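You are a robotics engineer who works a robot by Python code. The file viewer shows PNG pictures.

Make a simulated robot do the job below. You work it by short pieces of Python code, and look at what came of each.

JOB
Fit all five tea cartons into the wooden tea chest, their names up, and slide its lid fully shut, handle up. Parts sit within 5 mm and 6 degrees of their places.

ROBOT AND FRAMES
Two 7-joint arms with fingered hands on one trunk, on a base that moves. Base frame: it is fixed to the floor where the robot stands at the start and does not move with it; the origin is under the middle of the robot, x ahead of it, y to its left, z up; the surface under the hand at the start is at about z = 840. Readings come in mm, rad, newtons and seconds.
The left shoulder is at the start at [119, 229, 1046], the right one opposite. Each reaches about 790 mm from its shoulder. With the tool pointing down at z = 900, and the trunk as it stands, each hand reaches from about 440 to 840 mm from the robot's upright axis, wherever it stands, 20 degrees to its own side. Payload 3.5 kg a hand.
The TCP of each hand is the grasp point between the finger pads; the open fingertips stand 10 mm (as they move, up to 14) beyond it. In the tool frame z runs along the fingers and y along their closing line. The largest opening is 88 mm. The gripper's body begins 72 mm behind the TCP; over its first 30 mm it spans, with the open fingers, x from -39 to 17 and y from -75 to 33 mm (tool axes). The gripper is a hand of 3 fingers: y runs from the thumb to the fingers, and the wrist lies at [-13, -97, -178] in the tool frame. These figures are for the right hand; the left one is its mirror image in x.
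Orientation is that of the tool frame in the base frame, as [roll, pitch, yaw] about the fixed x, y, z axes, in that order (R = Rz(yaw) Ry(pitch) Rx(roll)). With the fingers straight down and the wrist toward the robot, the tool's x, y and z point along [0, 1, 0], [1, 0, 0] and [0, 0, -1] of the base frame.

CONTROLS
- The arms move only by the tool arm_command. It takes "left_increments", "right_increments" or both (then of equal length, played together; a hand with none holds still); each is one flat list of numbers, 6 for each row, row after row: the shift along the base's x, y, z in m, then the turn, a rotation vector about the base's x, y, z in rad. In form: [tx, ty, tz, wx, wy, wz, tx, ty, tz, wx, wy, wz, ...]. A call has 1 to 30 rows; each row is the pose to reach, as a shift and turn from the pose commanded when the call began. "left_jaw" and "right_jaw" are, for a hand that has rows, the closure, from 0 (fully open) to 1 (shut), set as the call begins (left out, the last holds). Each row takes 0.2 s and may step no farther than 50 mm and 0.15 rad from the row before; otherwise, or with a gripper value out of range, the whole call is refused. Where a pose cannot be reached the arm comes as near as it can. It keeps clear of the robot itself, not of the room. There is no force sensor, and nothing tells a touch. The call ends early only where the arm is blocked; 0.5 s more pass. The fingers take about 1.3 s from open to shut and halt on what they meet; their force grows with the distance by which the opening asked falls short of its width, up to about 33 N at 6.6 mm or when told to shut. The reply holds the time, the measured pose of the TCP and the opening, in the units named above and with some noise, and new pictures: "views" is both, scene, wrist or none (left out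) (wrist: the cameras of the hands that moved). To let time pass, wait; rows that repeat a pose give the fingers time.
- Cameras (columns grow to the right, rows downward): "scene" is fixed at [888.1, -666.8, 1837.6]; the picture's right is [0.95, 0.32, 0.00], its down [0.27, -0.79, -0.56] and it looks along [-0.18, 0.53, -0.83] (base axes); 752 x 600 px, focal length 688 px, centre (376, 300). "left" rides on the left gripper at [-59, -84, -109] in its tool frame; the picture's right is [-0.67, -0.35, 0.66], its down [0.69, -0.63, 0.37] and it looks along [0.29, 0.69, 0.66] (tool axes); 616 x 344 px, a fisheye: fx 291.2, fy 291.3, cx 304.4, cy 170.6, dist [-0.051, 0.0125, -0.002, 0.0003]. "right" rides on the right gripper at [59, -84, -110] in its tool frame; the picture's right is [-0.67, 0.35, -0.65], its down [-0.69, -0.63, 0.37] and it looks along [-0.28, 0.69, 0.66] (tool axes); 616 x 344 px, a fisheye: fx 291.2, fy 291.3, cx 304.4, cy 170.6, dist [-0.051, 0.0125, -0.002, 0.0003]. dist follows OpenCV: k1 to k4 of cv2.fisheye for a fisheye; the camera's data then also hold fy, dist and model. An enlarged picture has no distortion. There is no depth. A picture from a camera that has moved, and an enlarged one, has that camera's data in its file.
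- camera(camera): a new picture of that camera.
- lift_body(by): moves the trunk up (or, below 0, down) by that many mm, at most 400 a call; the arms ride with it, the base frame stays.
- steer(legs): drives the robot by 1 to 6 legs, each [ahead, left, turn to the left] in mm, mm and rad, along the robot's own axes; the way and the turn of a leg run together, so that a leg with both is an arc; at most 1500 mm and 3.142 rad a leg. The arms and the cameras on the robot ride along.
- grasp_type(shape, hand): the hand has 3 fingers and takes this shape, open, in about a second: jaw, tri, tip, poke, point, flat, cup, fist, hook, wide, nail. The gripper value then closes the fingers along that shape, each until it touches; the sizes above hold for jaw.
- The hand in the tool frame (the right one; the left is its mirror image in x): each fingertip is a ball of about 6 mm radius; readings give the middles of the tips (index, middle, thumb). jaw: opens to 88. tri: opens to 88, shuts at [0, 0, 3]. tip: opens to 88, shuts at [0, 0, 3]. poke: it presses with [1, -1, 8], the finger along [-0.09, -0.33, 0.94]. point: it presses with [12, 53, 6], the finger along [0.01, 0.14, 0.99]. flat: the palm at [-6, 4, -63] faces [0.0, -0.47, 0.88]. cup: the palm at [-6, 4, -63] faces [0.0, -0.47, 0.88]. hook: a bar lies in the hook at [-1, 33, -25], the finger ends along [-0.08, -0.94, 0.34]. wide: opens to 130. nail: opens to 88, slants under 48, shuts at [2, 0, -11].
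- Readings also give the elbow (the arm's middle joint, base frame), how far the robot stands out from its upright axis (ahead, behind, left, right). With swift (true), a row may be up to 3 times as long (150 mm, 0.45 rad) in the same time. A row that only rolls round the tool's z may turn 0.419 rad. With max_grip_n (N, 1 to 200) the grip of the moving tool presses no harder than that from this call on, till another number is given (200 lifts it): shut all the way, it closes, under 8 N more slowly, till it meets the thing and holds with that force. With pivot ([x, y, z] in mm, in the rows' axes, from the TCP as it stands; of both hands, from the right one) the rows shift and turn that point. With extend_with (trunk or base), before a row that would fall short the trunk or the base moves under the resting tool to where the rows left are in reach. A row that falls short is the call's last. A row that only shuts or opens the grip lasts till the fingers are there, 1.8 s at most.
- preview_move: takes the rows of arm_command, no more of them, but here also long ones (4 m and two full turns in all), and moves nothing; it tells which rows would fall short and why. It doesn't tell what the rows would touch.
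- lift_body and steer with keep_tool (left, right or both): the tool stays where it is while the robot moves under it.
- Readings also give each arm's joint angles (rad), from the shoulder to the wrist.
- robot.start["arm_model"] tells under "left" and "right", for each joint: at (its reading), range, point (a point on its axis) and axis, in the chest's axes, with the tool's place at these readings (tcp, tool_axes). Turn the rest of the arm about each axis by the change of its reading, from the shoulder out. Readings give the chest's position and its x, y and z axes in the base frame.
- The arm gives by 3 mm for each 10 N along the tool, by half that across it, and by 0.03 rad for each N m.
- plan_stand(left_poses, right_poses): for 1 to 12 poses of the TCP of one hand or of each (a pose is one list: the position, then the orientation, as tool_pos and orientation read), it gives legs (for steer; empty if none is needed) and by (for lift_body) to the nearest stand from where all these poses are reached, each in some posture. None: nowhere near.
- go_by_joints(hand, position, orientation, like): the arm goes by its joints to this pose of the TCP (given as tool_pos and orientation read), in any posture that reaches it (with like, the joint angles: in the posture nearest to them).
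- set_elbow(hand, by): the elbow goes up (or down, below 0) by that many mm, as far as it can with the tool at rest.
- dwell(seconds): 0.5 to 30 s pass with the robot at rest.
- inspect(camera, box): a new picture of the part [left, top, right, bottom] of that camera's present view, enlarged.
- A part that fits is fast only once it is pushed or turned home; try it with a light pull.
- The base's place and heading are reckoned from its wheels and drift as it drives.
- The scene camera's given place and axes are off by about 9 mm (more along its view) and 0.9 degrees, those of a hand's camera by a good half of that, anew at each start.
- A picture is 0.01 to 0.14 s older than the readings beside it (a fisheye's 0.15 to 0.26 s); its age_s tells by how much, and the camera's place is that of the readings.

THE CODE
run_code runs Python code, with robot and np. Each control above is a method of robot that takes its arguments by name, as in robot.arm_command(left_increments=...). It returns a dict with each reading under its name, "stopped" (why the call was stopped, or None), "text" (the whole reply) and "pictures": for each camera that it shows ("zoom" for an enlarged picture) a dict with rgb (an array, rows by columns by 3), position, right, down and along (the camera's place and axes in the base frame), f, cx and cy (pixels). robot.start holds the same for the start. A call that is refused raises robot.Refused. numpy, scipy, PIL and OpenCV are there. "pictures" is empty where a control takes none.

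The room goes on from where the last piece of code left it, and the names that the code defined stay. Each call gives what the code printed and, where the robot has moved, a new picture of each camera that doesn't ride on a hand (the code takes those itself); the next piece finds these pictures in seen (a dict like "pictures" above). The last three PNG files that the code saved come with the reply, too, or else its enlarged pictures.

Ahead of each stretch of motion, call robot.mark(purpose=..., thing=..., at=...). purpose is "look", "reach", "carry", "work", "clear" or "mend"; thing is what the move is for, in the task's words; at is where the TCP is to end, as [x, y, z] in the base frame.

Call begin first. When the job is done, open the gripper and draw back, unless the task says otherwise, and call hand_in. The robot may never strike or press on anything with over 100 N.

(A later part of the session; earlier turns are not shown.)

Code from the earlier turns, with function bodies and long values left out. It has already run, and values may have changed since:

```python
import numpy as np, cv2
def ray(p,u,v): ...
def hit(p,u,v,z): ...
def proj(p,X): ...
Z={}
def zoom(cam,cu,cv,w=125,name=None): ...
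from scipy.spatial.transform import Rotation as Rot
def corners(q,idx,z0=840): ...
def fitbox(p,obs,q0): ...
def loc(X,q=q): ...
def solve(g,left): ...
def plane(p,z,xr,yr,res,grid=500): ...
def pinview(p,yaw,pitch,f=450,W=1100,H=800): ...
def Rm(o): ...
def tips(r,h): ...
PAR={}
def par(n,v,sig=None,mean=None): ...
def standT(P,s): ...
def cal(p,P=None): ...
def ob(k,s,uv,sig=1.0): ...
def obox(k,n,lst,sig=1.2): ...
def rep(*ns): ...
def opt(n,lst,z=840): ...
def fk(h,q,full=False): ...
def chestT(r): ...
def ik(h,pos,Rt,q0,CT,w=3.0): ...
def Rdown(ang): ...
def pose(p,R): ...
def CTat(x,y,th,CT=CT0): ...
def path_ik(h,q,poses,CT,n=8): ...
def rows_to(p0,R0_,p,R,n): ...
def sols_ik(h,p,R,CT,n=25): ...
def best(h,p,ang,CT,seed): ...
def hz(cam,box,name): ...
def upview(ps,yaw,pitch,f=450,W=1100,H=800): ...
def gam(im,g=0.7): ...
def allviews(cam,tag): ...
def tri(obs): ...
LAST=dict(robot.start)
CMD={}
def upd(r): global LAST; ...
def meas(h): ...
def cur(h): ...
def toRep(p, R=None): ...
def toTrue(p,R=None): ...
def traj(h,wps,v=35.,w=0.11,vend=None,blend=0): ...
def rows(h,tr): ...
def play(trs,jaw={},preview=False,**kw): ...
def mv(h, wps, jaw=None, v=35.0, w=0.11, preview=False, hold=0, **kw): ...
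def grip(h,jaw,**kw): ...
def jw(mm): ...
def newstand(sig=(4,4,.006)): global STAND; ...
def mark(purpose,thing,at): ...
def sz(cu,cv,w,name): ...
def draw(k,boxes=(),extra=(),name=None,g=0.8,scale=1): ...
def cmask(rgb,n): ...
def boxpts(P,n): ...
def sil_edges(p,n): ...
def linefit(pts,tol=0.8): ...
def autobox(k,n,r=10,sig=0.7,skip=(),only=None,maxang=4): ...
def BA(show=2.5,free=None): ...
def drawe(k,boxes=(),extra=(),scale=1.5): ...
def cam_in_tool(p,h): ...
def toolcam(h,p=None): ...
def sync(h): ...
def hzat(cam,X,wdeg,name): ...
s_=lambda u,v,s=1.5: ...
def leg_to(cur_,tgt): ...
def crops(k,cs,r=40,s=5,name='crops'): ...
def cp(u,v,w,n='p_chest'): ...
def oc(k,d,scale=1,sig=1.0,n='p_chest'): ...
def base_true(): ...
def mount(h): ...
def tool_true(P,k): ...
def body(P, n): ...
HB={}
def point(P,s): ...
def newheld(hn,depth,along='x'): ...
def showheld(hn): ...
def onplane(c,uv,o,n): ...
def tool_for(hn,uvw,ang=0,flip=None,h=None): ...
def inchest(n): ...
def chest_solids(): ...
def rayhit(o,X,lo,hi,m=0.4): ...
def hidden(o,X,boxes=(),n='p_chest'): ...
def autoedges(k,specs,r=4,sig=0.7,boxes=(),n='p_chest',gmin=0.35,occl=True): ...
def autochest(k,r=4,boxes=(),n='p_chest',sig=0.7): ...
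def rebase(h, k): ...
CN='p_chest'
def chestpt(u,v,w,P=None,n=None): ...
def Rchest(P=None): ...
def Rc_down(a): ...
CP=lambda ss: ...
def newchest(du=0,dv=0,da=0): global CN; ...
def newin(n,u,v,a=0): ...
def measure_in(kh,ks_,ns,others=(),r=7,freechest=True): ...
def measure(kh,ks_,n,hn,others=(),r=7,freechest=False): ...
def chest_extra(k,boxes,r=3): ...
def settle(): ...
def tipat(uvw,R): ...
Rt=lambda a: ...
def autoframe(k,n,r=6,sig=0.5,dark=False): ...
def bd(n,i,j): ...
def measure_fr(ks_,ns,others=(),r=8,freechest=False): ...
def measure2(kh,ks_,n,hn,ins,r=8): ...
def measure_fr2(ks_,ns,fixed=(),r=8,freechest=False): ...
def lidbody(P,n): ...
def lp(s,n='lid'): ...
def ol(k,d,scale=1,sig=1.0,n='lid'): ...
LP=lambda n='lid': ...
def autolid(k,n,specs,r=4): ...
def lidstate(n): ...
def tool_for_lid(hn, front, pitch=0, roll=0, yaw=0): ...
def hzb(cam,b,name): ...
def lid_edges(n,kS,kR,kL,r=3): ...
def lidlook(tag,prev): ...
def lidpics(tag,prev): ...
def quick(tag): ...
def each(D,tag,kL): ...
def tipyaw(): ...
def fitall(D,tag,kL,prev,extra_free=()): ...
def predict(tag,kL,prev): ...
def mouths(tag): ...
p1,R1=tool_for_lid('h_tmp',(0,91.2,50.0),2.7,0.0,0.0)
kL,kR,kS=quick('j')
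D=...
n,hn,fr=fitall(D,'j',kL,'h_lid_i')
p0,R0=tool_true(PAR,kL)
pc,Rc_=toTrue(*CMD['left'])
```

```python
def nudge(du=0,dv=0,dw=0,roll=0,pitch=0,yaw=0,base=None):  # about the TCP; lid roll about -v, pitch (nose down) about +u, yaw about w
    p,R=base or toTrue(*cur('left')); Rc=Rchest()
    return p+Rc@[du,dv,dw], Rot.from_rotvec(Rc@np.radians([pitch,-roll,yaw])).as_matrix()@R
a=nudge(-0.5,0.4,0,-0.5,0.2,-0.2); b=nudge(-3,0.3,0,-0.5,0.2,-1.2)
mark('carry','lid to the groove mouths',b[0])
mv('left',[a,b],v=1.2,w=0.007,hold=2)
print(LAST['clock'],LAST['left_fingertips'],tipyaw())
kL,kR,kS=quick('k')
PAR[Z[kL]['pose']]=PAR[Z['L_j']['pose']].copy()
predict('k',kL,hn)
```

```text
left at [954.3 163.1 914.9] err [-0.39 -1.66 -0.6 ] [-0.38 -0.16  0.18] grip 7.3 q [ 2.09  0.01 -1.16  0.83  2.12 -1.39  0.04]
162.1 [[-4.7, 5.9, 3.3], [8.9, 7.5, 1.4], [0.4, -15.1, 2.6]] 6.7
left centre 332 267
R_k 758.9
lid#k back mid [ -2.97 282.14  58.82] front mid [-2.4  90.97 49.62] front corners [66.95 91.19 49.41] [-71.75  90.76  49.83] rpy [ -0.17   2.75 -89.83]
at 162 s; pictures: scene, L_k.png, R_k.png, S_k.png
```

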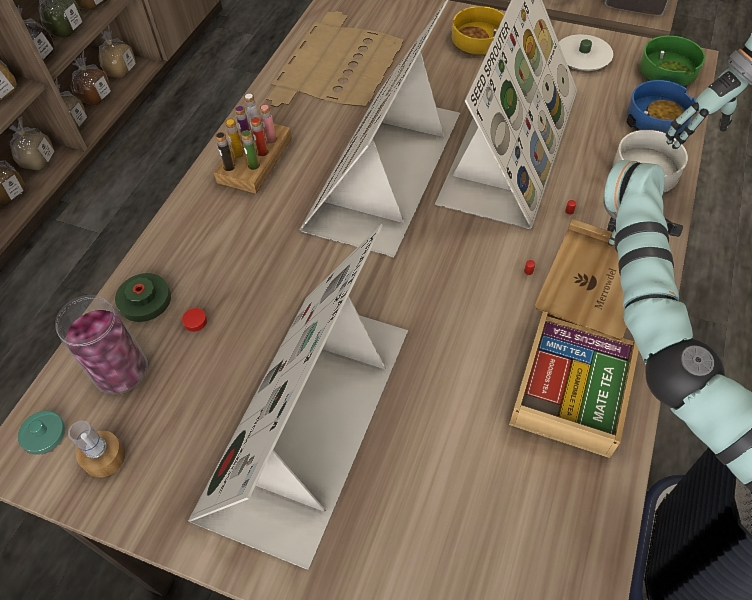

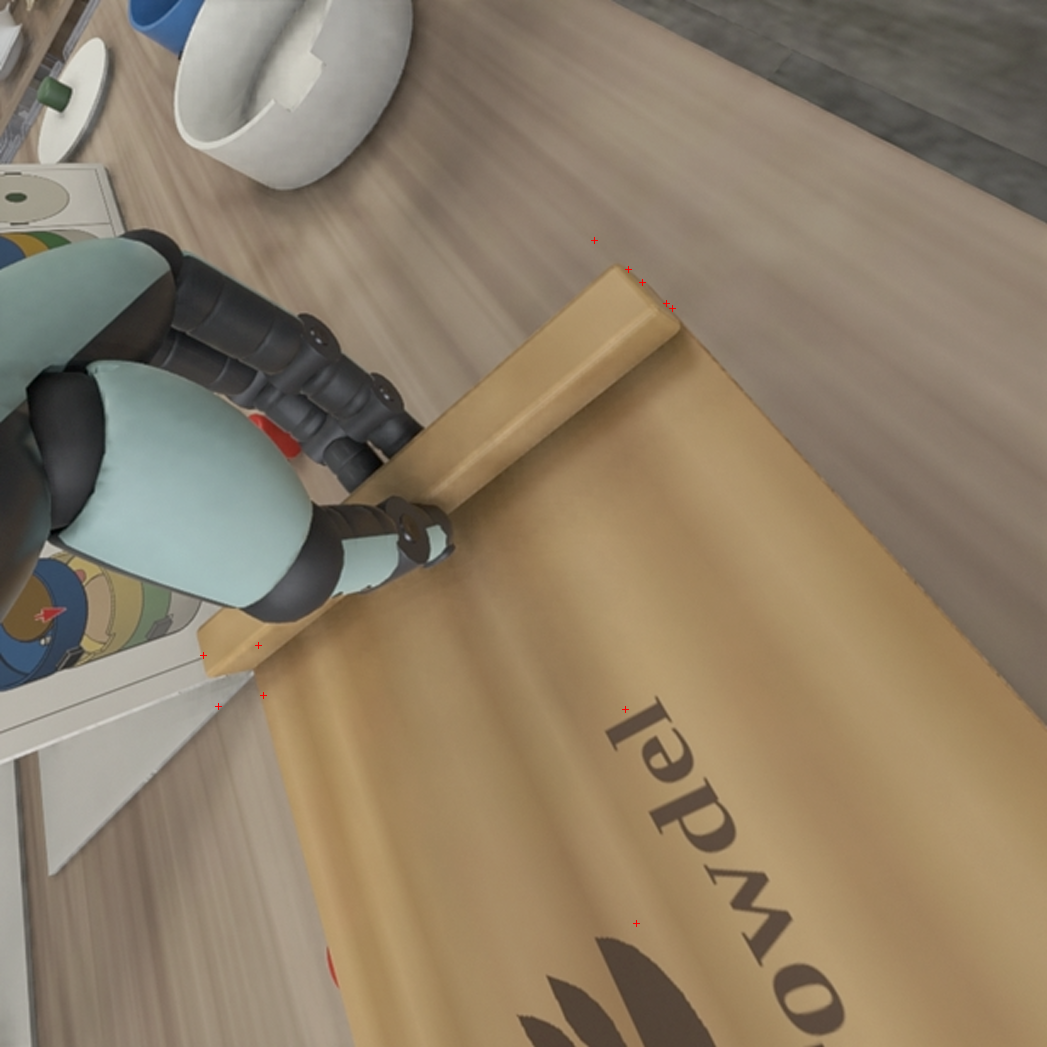

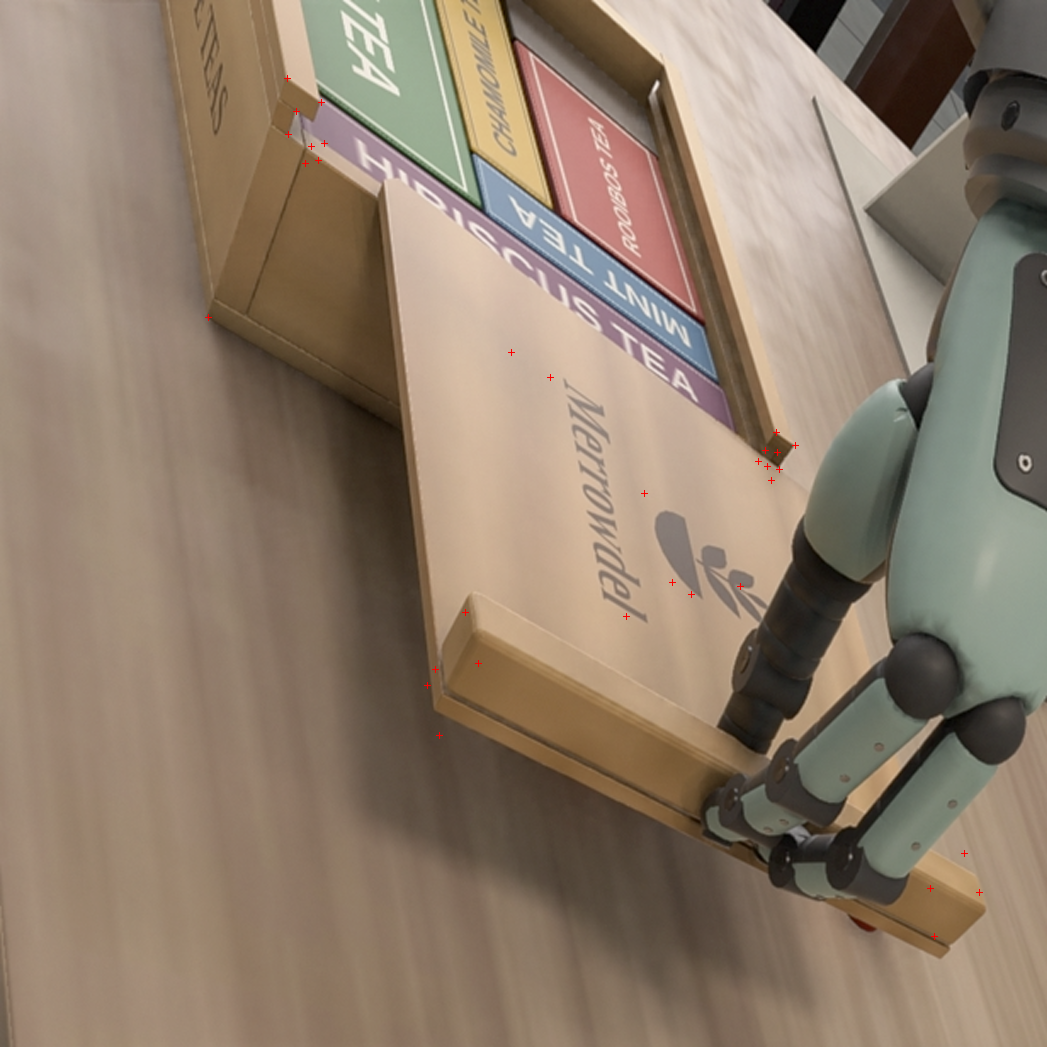

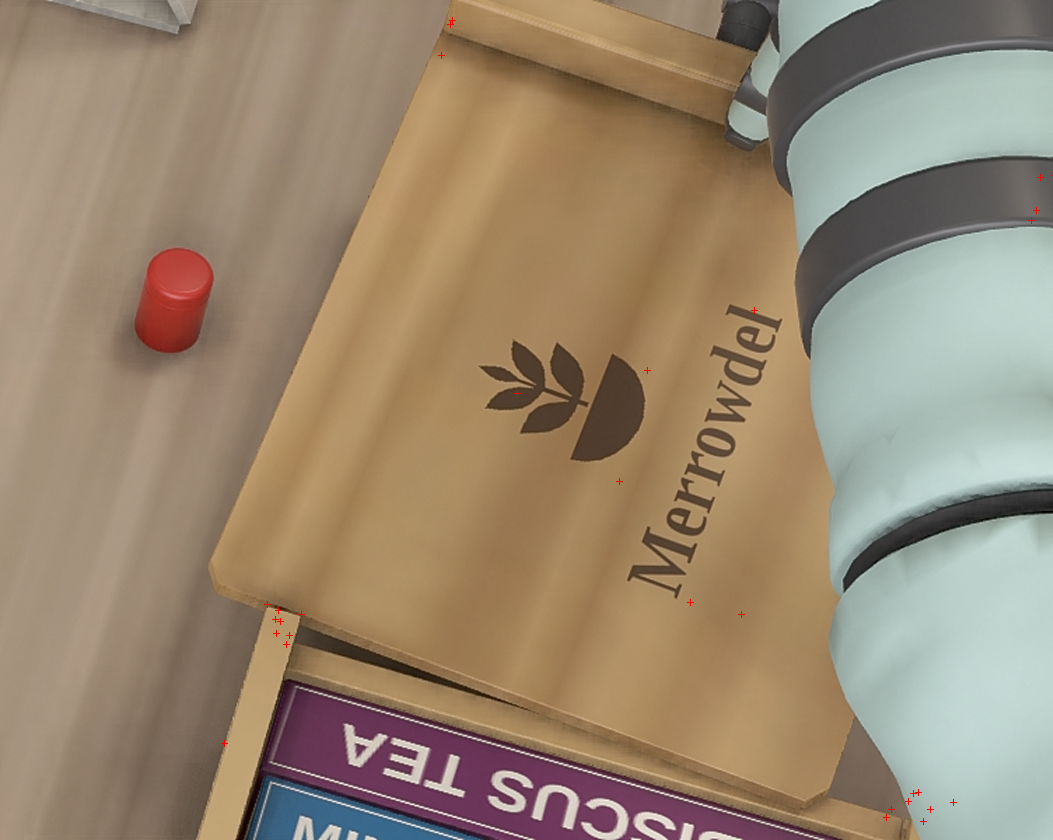

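```python
D={kS:({'A':(612,354),'B':(570,458),'C':(479,366),'D':(731,305),'E':(627,578),'F':(680,598),'L-cx,-W,T':(209,564),'L,cy-W,T':(216,586),'bt,-W,T':(445,33),'L,W-cy,T':(806,798),'L-cx,W,T':(829,785)},1.4),
kL:({'D':(605,733),'A':(596,938),'0,W,bh':(617,263),'bt,W,T':(682,327),'bt,-W,bh':(208,678),'0,-W,bh':(196,634),'bt,-W,T':(254,671)},1.7),
kR:({'F':(564,379),'D':(648,623),'A':(701,596),'0,W,0':(436,711),'bt,W,bh':(472,592),'0,-W,0':(943,959),'L-cx,W,T':(386,183)},1.7)}
oc(kR,{'W,L,0':(209,314),'-W,L,H':(794,447),'W,L,H':(284,76),'ui,L,H':(318,99)},1.7,1.5,n=CN)
n,hn,fr=fitall(D,'k',kL,'h_lid_j')
p0,R0=tool_true(PAR,kL); pc,Rc_=toTrue(*CMD['left']); print('cmd-fit',pc-p0,np.degrees(Rot.from_matrix(Rc_@R0.T).as_rotvec()))
hzb('right',[150,0,290,4],'Rb_k'); u,v=proj(cal(Z['Rb_k']),chestpt(72,92,52))[0]; print(u,v)
crops('Rb_k',[(u,max(v,40))],r=40,s=12,name='crops')
crops('R_k',[(178,76)],r=30,s=16,name='crops2')
```

```text
rms 0.93 n 29
rms 0.93 n 29
  big S_k ['lid#k:E'] [0.11 3.43]
  big S_k ['lid#k:L,cy-W,T'] [ 3.19 -1.14]
  big R_k ['lid#k:L-cx,W,T'] [-1.23 -3.89]
h_lid_k [ 3.21  4.54 15.83] [-9.18 -2.66  4.16] +- [0.32 0.23 0.52] [0.23 0.26 0.16]
lid#k back mid [ -3.04 282.69  59.2 ] front mid [-20.91  92.34  50.49] front corners [48.14 85.85 50.7 ] [-89.96  98.83  50.28] rpy [  0.17   2.61 -95.36]
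[array([-0.03,  1.72,  0.17]), array([-1.04, -0.15,  0.45])]
cmd-fit [0.31 0.23 0.04] [0.24 0.21 0.03]
Rb_k 943.7
219.43633144821263 32.972334630224395
crop origin 179 0 scale 12
crop origin 148 46 scale 16
at 162 s; pictures: crops.png, crops2.png
```

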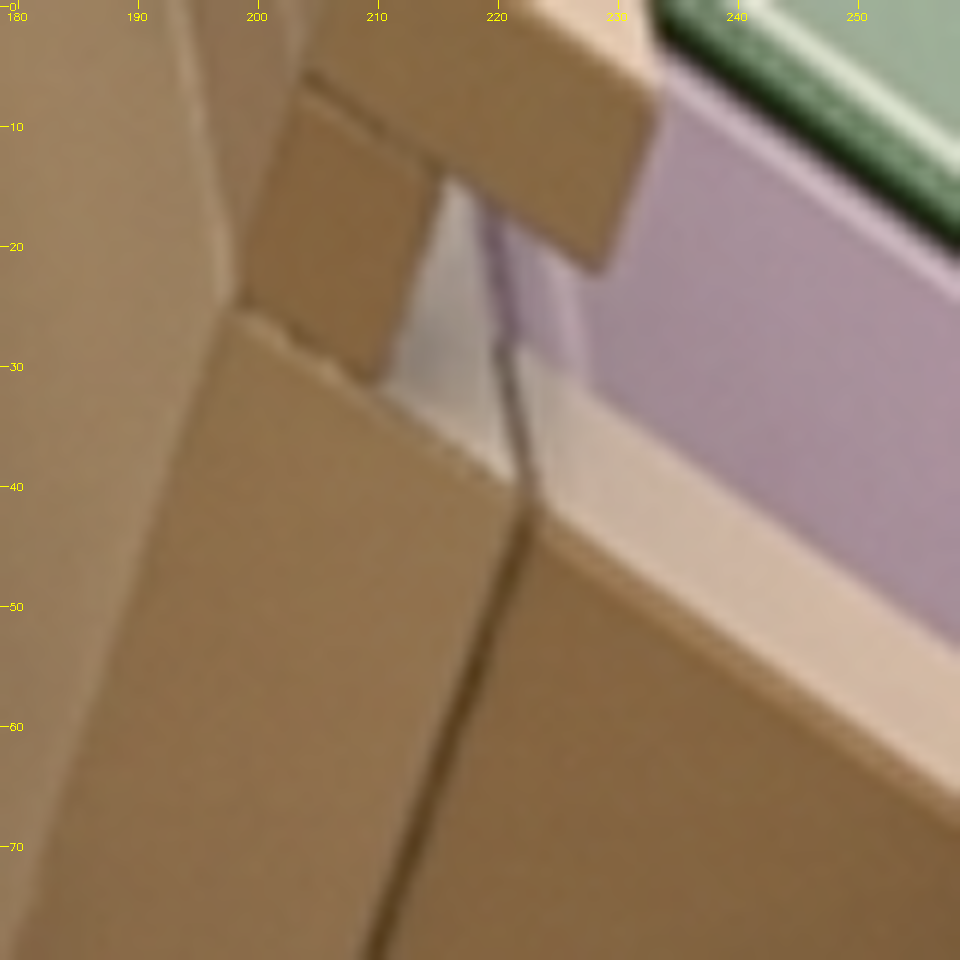

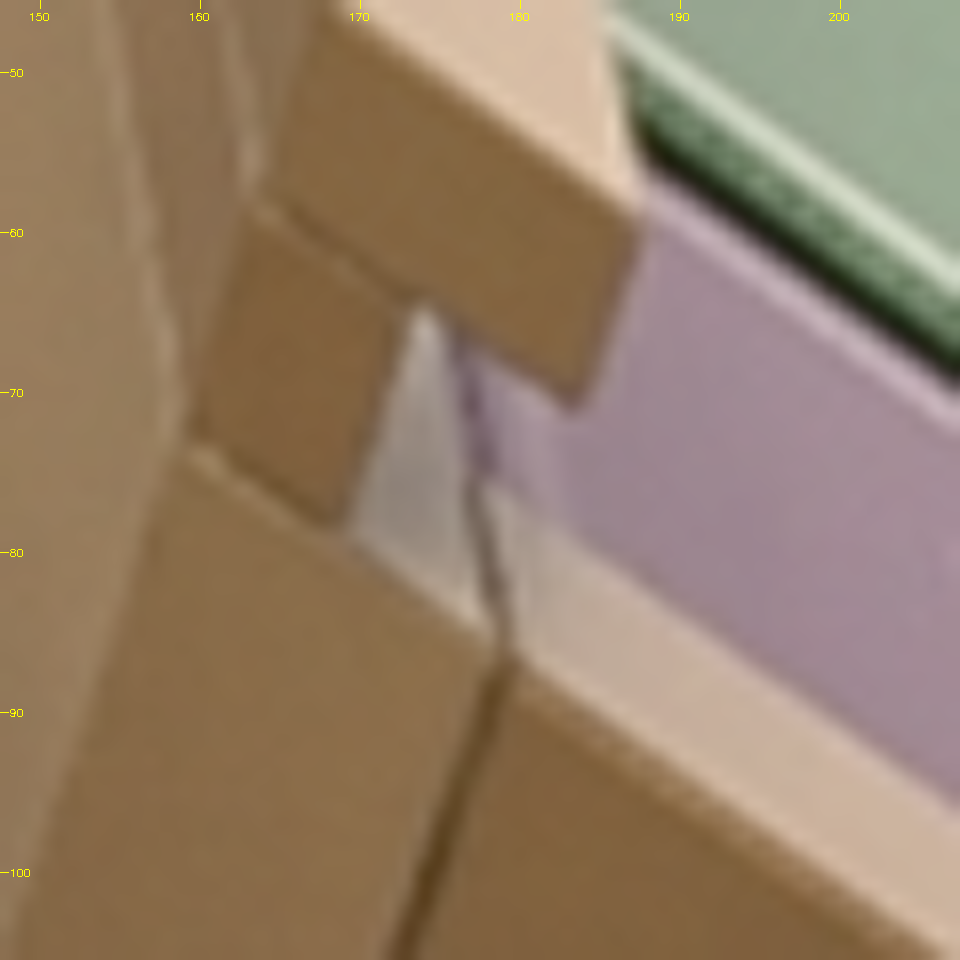

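```python
a=nudge(11,-3,0.6,0,0,0); b=nudge(19,-3,1.3,-0.2,0,1.5); c=nudge(19,-3,1.3,-0.3,0,4.0)
mark('carry','lid, right front corner into its groove',c[0])
mv('left',[a,b,c],v=4,w=0.014,hold=3)
print(LAST['clock'],LAST['left_fingertips'],tipyaw())
kL,kR,kS=quick('l')
PAR[Z[kL]['pose']]=PAR[Z['L_k']['pose']].copy()
PAR['h_tmp']=PAR[hn].copy(); PAR['h_tmp'][5]=np.radians(7.5)
predict('l',kL,'h_tmp')
```

```text
left at [972.6 156.5 917.1] err [-0.64 -3.15  0.3 ] [-0.21 -0.32  0.01] grip 7.5 q [ 2.1   0.09 -1.23  1.02  2.08 -1.32  0.21]
164.6 [[-5.0, 5.3, 3.3], [8.9, 7.5, 1.4], [0.4, -15.1, 2.6]] 9.0
left centre 330 272
R_l 758.9
lid#l back mid [ 16.24 279.75  61.  ] front mid [-0.28 89.3  51.64] front corners [68.81 83.31 51.71] [-69.37  95.3   51.57] rpy [  0.06   2.8  -94.96]
at 165 s; pictures: scene, L_l.png, R_l.png, S_l.png
```

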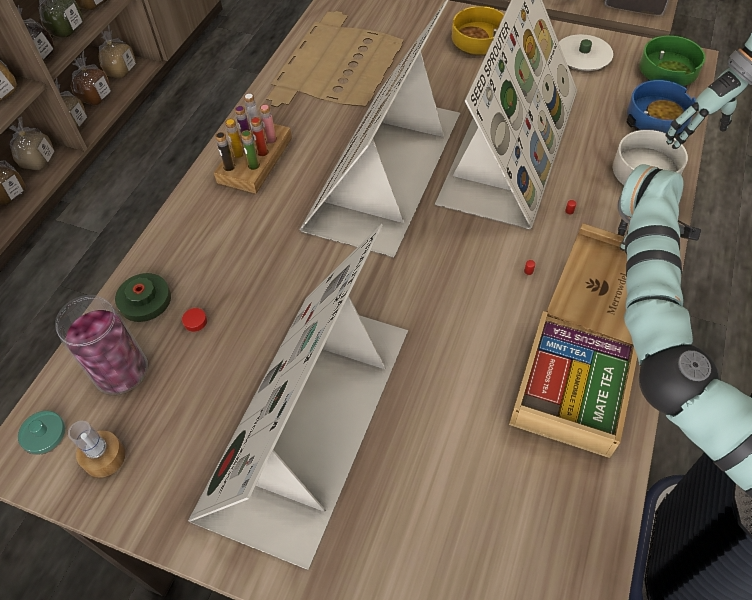

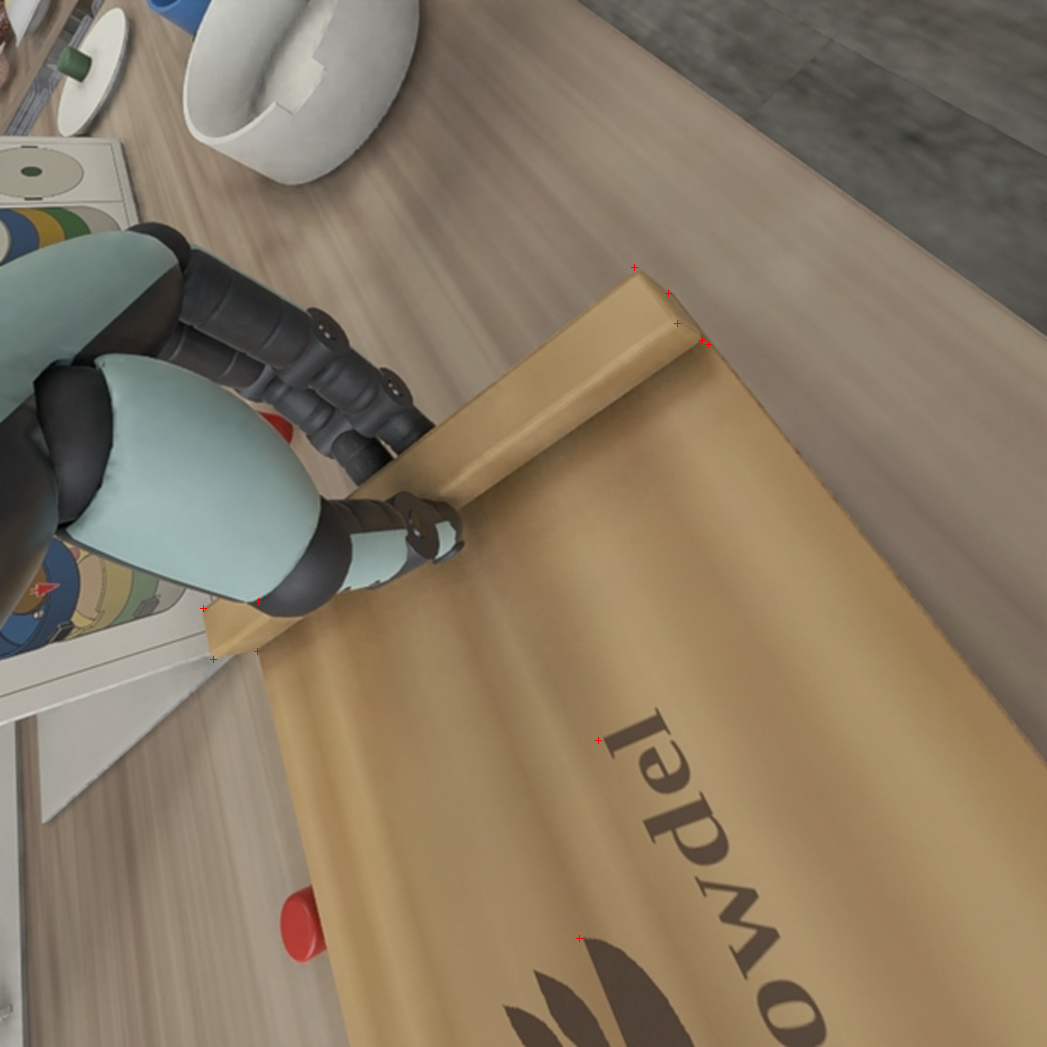

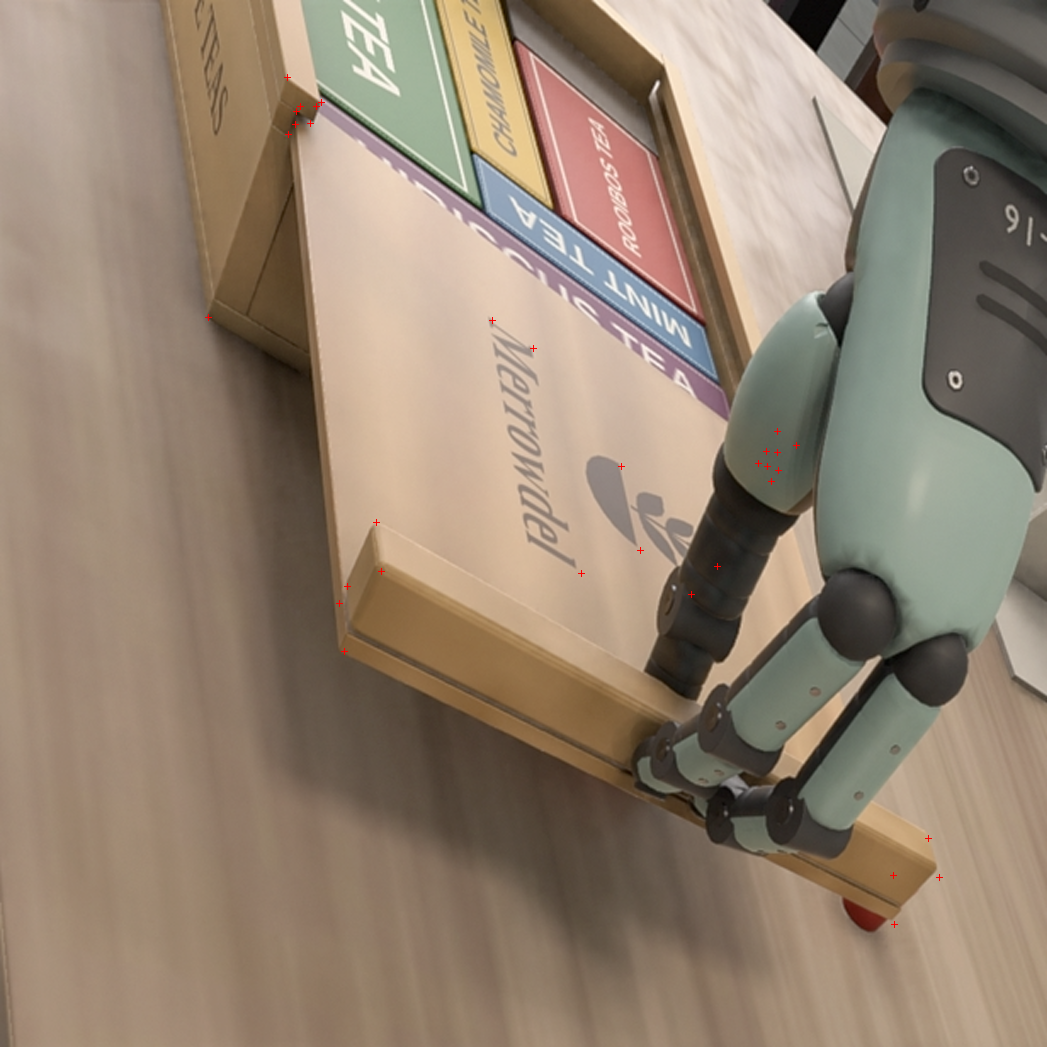

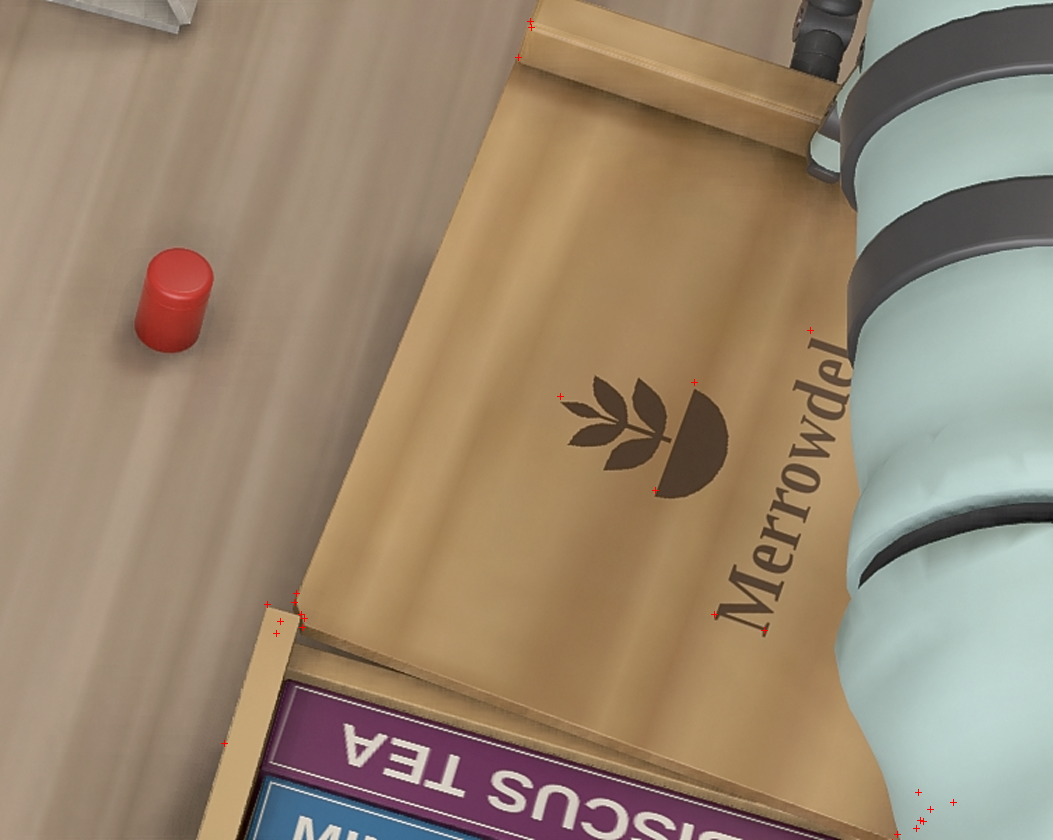

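```python
D={kS:({'A':(695,390),'B':(655,495),'C':(561,402),'D':(812,338),'E':(715,617),'F':(767,636),'L-cx,-W,T':(298,596),'L,cy-W,T':(305,619),'bt,-W,T':(520,62)},1.4),
kL:({'D':(603,738),'A':(584,937),'0,W,bh':(639,271),'bt,W,T':(704,341),'bt,-W,bh':(214,659),'0,-W,bh':(203,610),'bt,-W,T':(259,651)},1.7),
kR:({'F':(488,321),'D':(576,567),'A':(636,545),'0,W,0':(341,648),'bt,W,bh':(377,523),'0,-W,0':(893,920)},1.7)}
oc(kR,{'W,L,0':(209,314),'W,L,H':(284,76),'ui,L,H':(318,99)},1.7,1.5,n=CN)
n,hn,fr=fitall(D,'l',kL,'h_tmp')
p0,R0=tool_true(PAR,kL); pc,Rc_=toTrue(*CMD['left']); print('cmd-fit',pc-p0,np.degrees(Rot.from_matrix(Rc_@R0.T).as_rotvec()))
hzb('right',[150,0,290,4],'Rb_l')
crops('Rb_l',[(219,40)],r=40,s=12,name='crops')
sz(548,320,40,'Mb_l'); draw('Mb_l',scale=1.2)
```

```text
rms 0.66 n 25
rms 0.66 n 25
  big R_l ['lid#l:F'] [ 0.03 -3.22]
h_lid_l [ 2.87  4.56 16.62] [-9.14 -2.21  7.5 ] +- [0.32 0.23 0.52] [0.25 0.28 0.16]
lid#l back mid [ 16.87 278.65  60.14] front mid [ 0.2  88.19 51.4 ] front corners [69.29 82.16 50.95] [-68.89  94.21  51.85] rpy [ -0.37   2.62 -95.  ]
[array([0.16, 0.89, 0.27]), array([ 0.22,  0.4 , -0.28])]
cmd-fit [-0.49  1.04 -0.38] [0.07 0.32 0.3 ]
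Rb_l 943.7
crop origin 179 0 scale 12
at 165 s; pictures: crops.png, Mb_l.png
```

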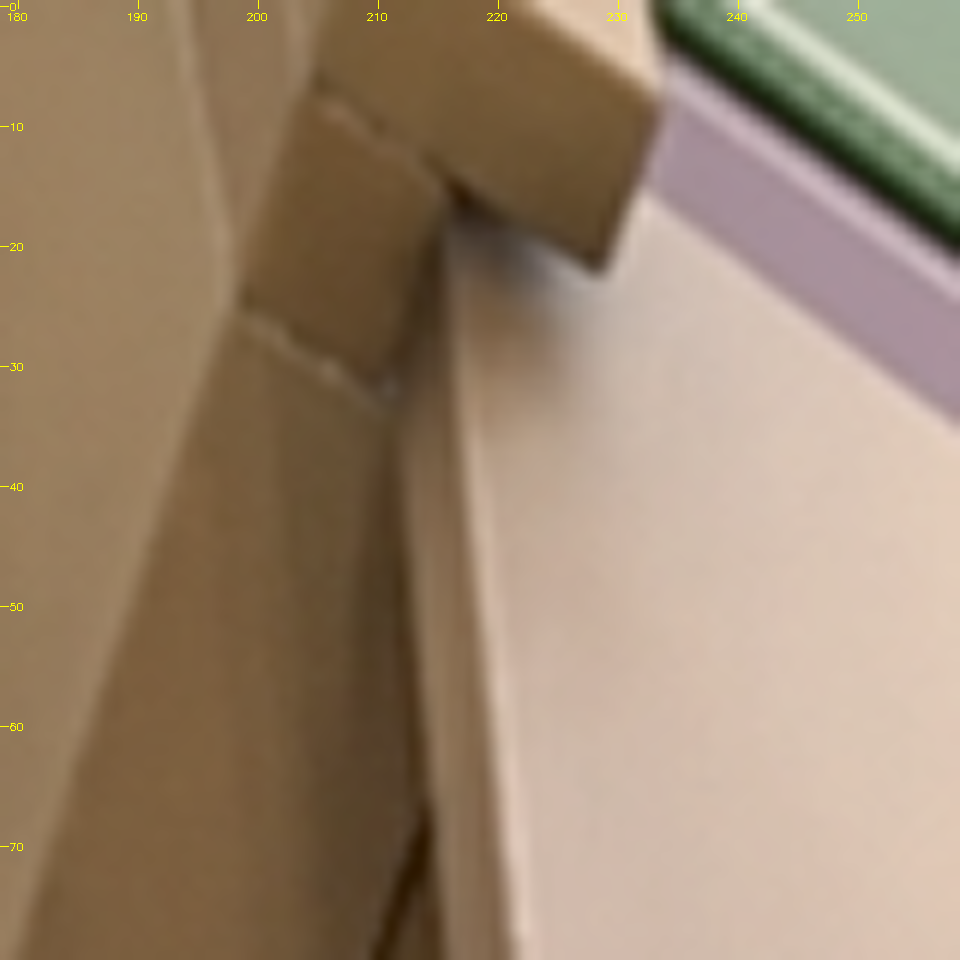

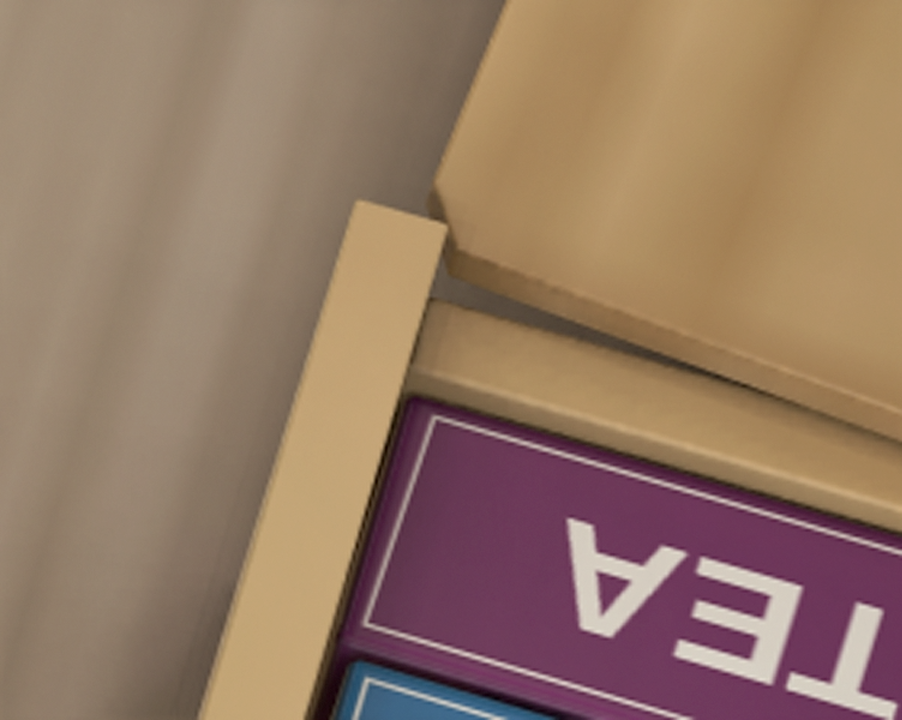

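```python
a=nudge(0,0,-2.3,0.9,0,0); b=nudge(-2,-7,-3.2,0.8,0,0); c=nudge(-7,-16,-4.0,0.7,0,0)
mark('work','slide the lid into both grooves',c[0])
mv('left',[a,b,c],v=[1.5,3,4],w=0.012,hold=2)
print(LAST['clock'],LAST['left_fingertips'],tipyaw())
kL,kR,kS=quick('m')
PAR[Z[kL]['pose']]=PAR[Z['L_l']['pose']].copy()
PAR['h_tmp']=PAR[hn].copy(); PAR['h_tmp'][5]=np.radians(5.3); PAR['h_tmp'][3]+=np.radians(1.1)
predict('m',kL,'h_tmp')
```

```text
left at [963.4 142.5 911.7] err [-1.09 -2.03 -1.1 ] [-0.52 -0.35  0.36] grip 7.6 q [ 2.07  0.13 -1.23  1.06  2.08 -1.33  0.21]
166.7 [[-5.0, 5.3, 3.3], [8.9, 7.5, 1.4], [-0.2, -14.8, 2.9]] 9.0
left centre 331 271
R_m 758.9
lid#m back mid [  9.32 262.74  56.36] front mid [ 1.5  71.56 52.17] front corners [70.79 68.71 52.64] [-67.8  74.4  51.7] rpy [  0.39   1.25 -92.34]
at 167 s; pictures: scene, L_m.png, R_m.png, S_m.png
```

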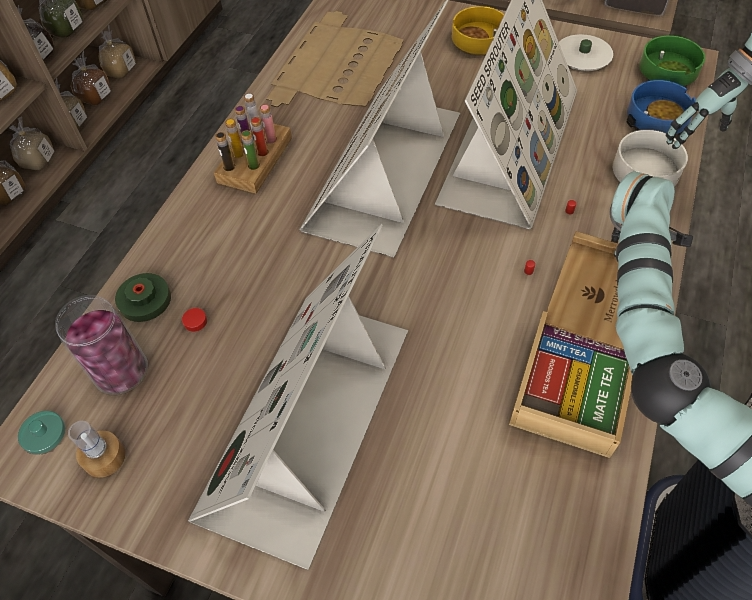

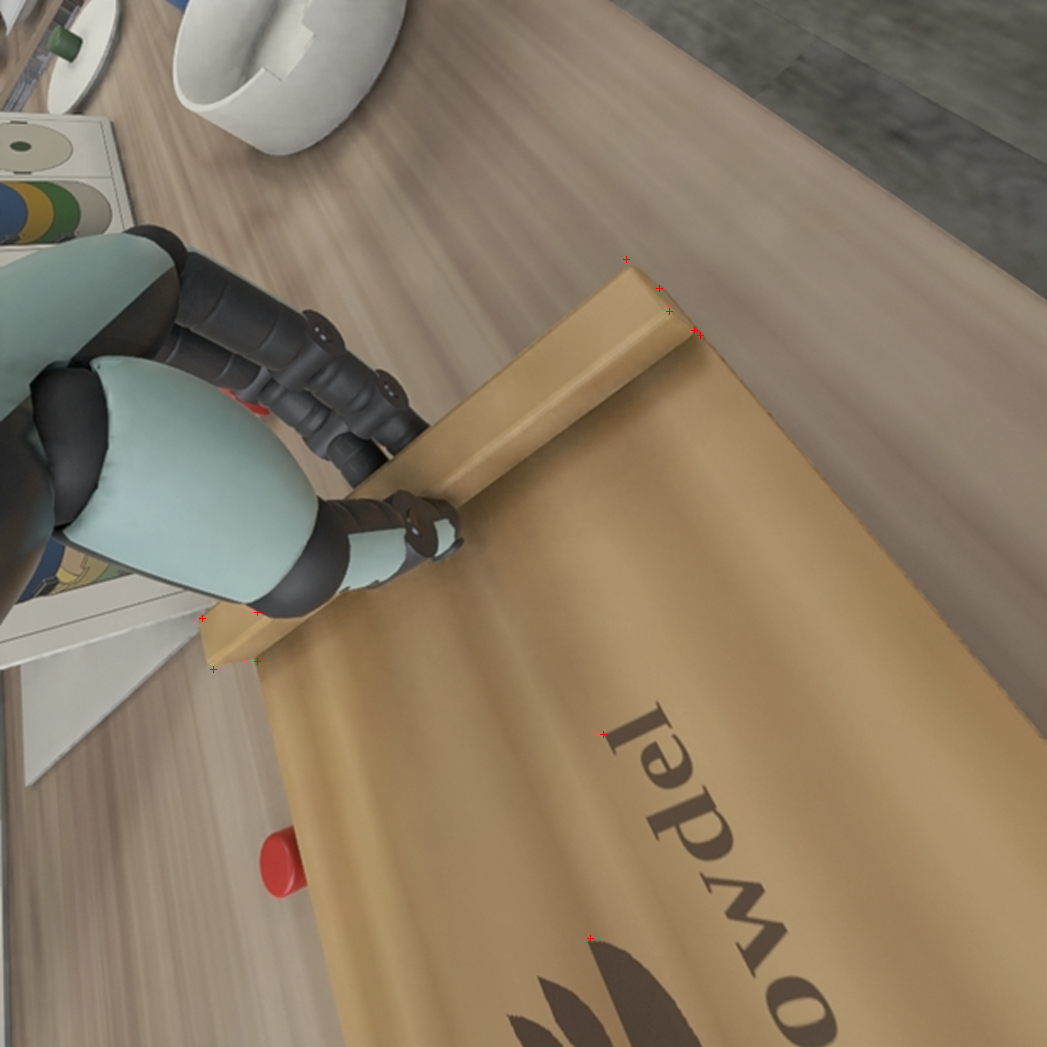

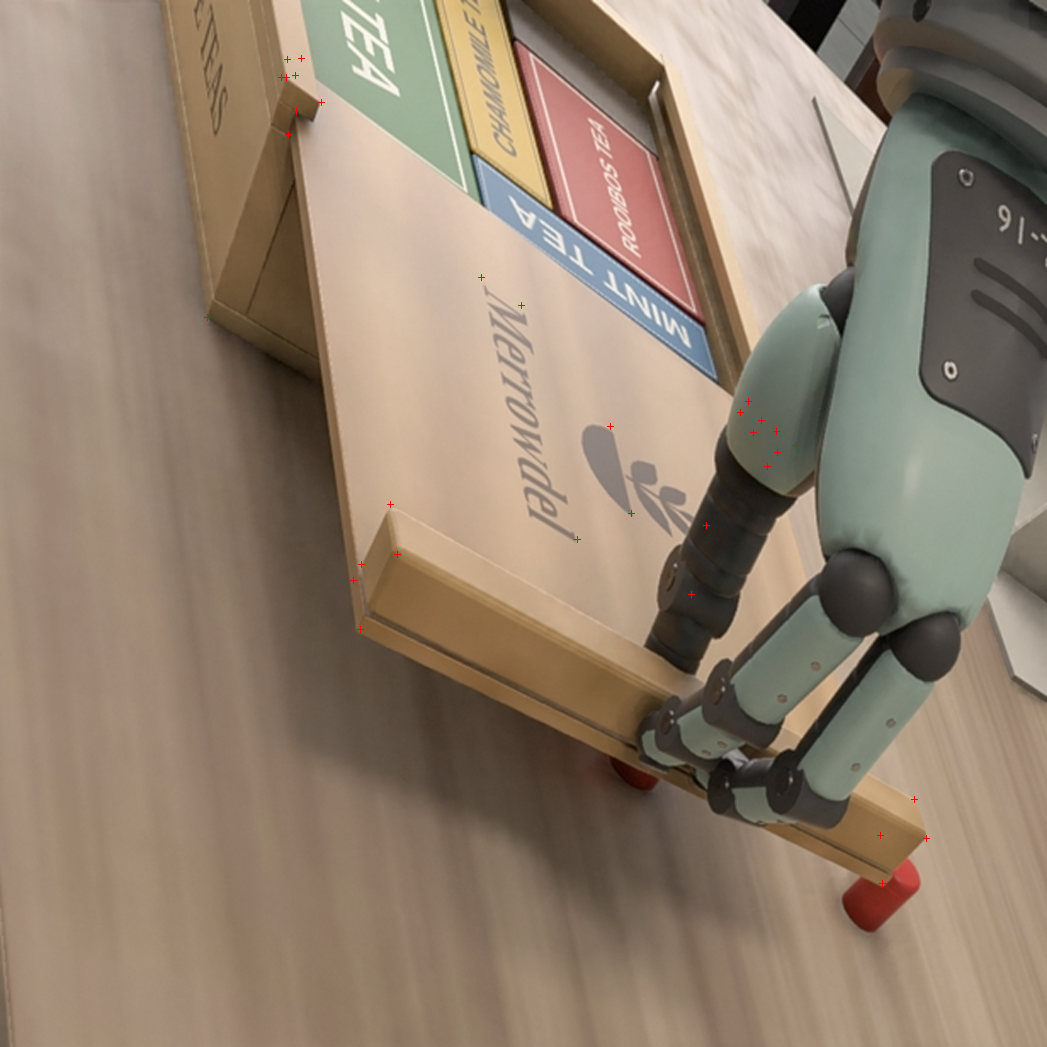

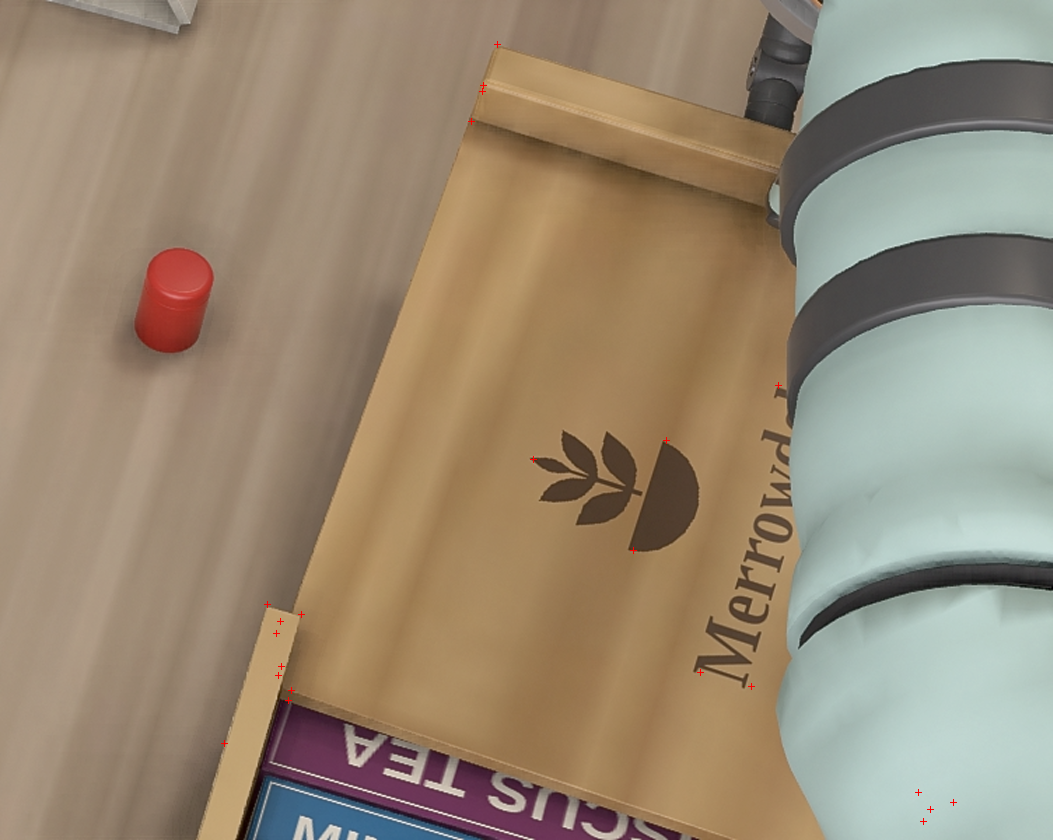

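```python
D={kS:({'A':(663,442),'B':(629,549),'C':(531,458),'D':(776,388),'E':(694,671),'F':(746,688),'bt,-W,T':(471,121),'0,-W,bh':(498,46)},1.4),
kL:({'D':(605,735),'A':(591,940),'0,W,bh':(631,265),'bt,W,T':(696,332),'bt,-W,bh':(211,667),'0,-W,bh':(200,620),'bt,-W,T':(256,660)},1.7),
kR:({'F':(480,285),'D':(575,539),'A':(632,515),'0,W,0':(360,631),'bt,W,bh':(392,508),'0,-W,0':(883,884)},1.7)}
oc(kR,{'W,L,0':(209,314),'W,L,H':(284,76),'ui,L,H':(318,99)},1.7,1.5,n=CN)
n,hn,fr=fitall(D,'m',kL,'h_tmp')
p0,R0=tool_true(PAR,kL); pc,Rc_=toTrue(*CMD['left']); print('cmd-fit',pc-p0,np.degrees(Rot.from_matrix(Rc_@R0.T).as_rotvec()))
sz(548,325,40,'Mb_m'); draw('Mb_m',scale=1.2)
print(LAST['left_elbow'],LAST['chest position'])
```

```text
rms 0.52 n 24
rms 0.52 n 24
h_lid_m [ 2.74  4.43 16.82] [-8.21 -1.84  5.62] +- [0.32 0.23 0.53] [0.27 0.31 0.17]
lid#m back mid [  9.2  262.77  55.85] front mid [ 0.38 71.64 51.07] front corners [69.66 68.45 51.12] [-68.9   74.84  51.03] rpy [  0.04   1.43 -92.64]
[array([-0.03,  1.09, -0.07]), array([-0.25,  0.26,  0.22])]
cmd-fit [ 0.49  0.61 -0.34] [ 0.4   0.39 -0.17]
[1007.4, -215.4, 1076.2] [1355.8, -141.2, 1027.1]
at 167 s; pictures: Mb_m.png
```

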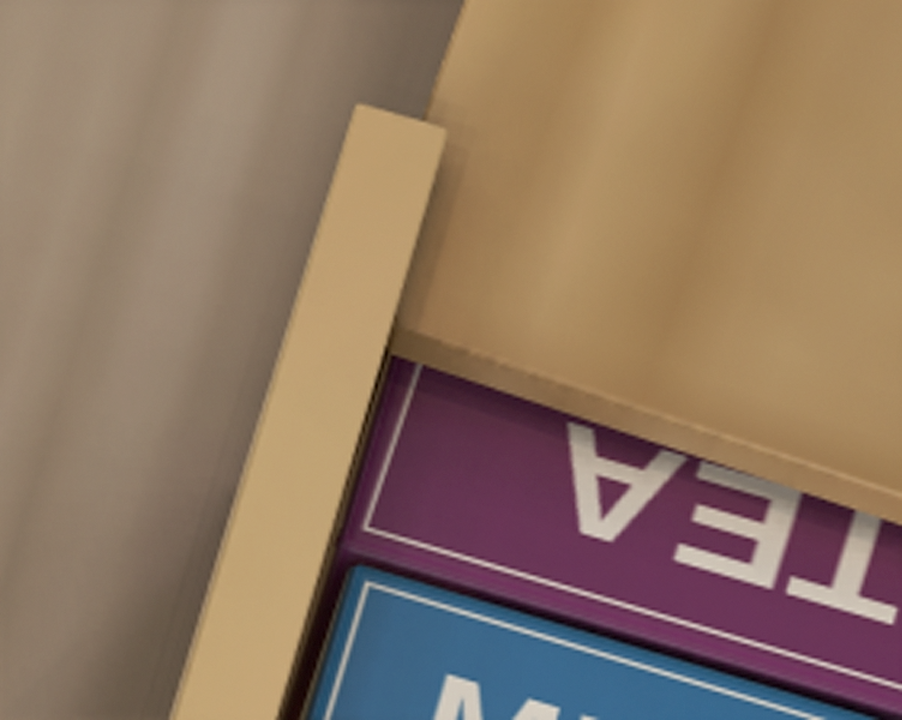

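```python
rebase('left',kL)
def hp(name,yaw):
    PAR[name]=PAR[hn].copy(); PAR[name][3]=np.radians(-8.3); PAR[name][4]=np.radians(-1.9); PAR[name][5]=np.radians(yaw); HB[name]=HB['h_lid']; return name
w1=tool_for_lid(hp('h_t1',4.2),(0.3,52,51.1),0.5,0,-0.7)
w2=tool_for_lid(hp('h_t2',3.2),(0,25,51.2),0.1,0,0)
w3=tool_for_lid('h_t2',(0,-81.5,51.1),0,0,0)
print(w1[0],w2[0],w3[0])
mv('left',[w1,w2,w3],v=[6,10,15],w=0.02,preview=True)
mark('work','slide the lid shut',w3[0])
mv('left',[w1,w2,w3],v=[6,10,15],w=0.02,hold=2)
print(LAST['clock'],LAST['left_fingertips'],tipyaw())
kL,kR,kS='L_n','R_n','S_n'
hzat('left',toTrue(meas('left')[0])[0]+[0,-25,-10],66,kL); hzb('right',[150,0,330,8],kR); sz(570,375,190,kS)
PAR[Z[kR]['pose']]=PAR[Z['R_m']['pose']].copy(); PAR[Z[kL]['pose']]=PAR[Z['L_m']['pose']].copy()
predict('n',kL,'h_t2')
```

```text
[1021.77  142.18  910.1 ] [1017.91  115.45  908.88] [1013.17    9.09  908.45]
15 rows: every row is in reach
left fingertips at the last pose, as now bent (base frame): [[943.0, -4.0, 904.0], [929.0, -1.0, 905.0], [937.0, -23.0, 907.0]]
left at [937.6  -8.9 907.8] err [-0.15 -2.45 -0.65] [ 0.07 -0.07 -0.1 ] grip 7.2 q [ 1.93  0.62 -1.23  1.62  2.09 -1.34  0.27]
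171.3 [[-5.4, 6.2, 3.1], [8.9, 7.5, 1.4], [-1.2, -14.3, 2.2]] 5.2
left centre 329 271
R_n 758.9
lid#n back mid [  1.28 109.06  50.67] front mid [  0.41 -82.32  50.14] front corners [ 69.76 -82.63  50.25] [-68.94 -82.    50.03] rpy [  0.09   0.16 -90.26]
at 171 s; pictures: scene, L_n.png, R_n.png, S_n.png
```

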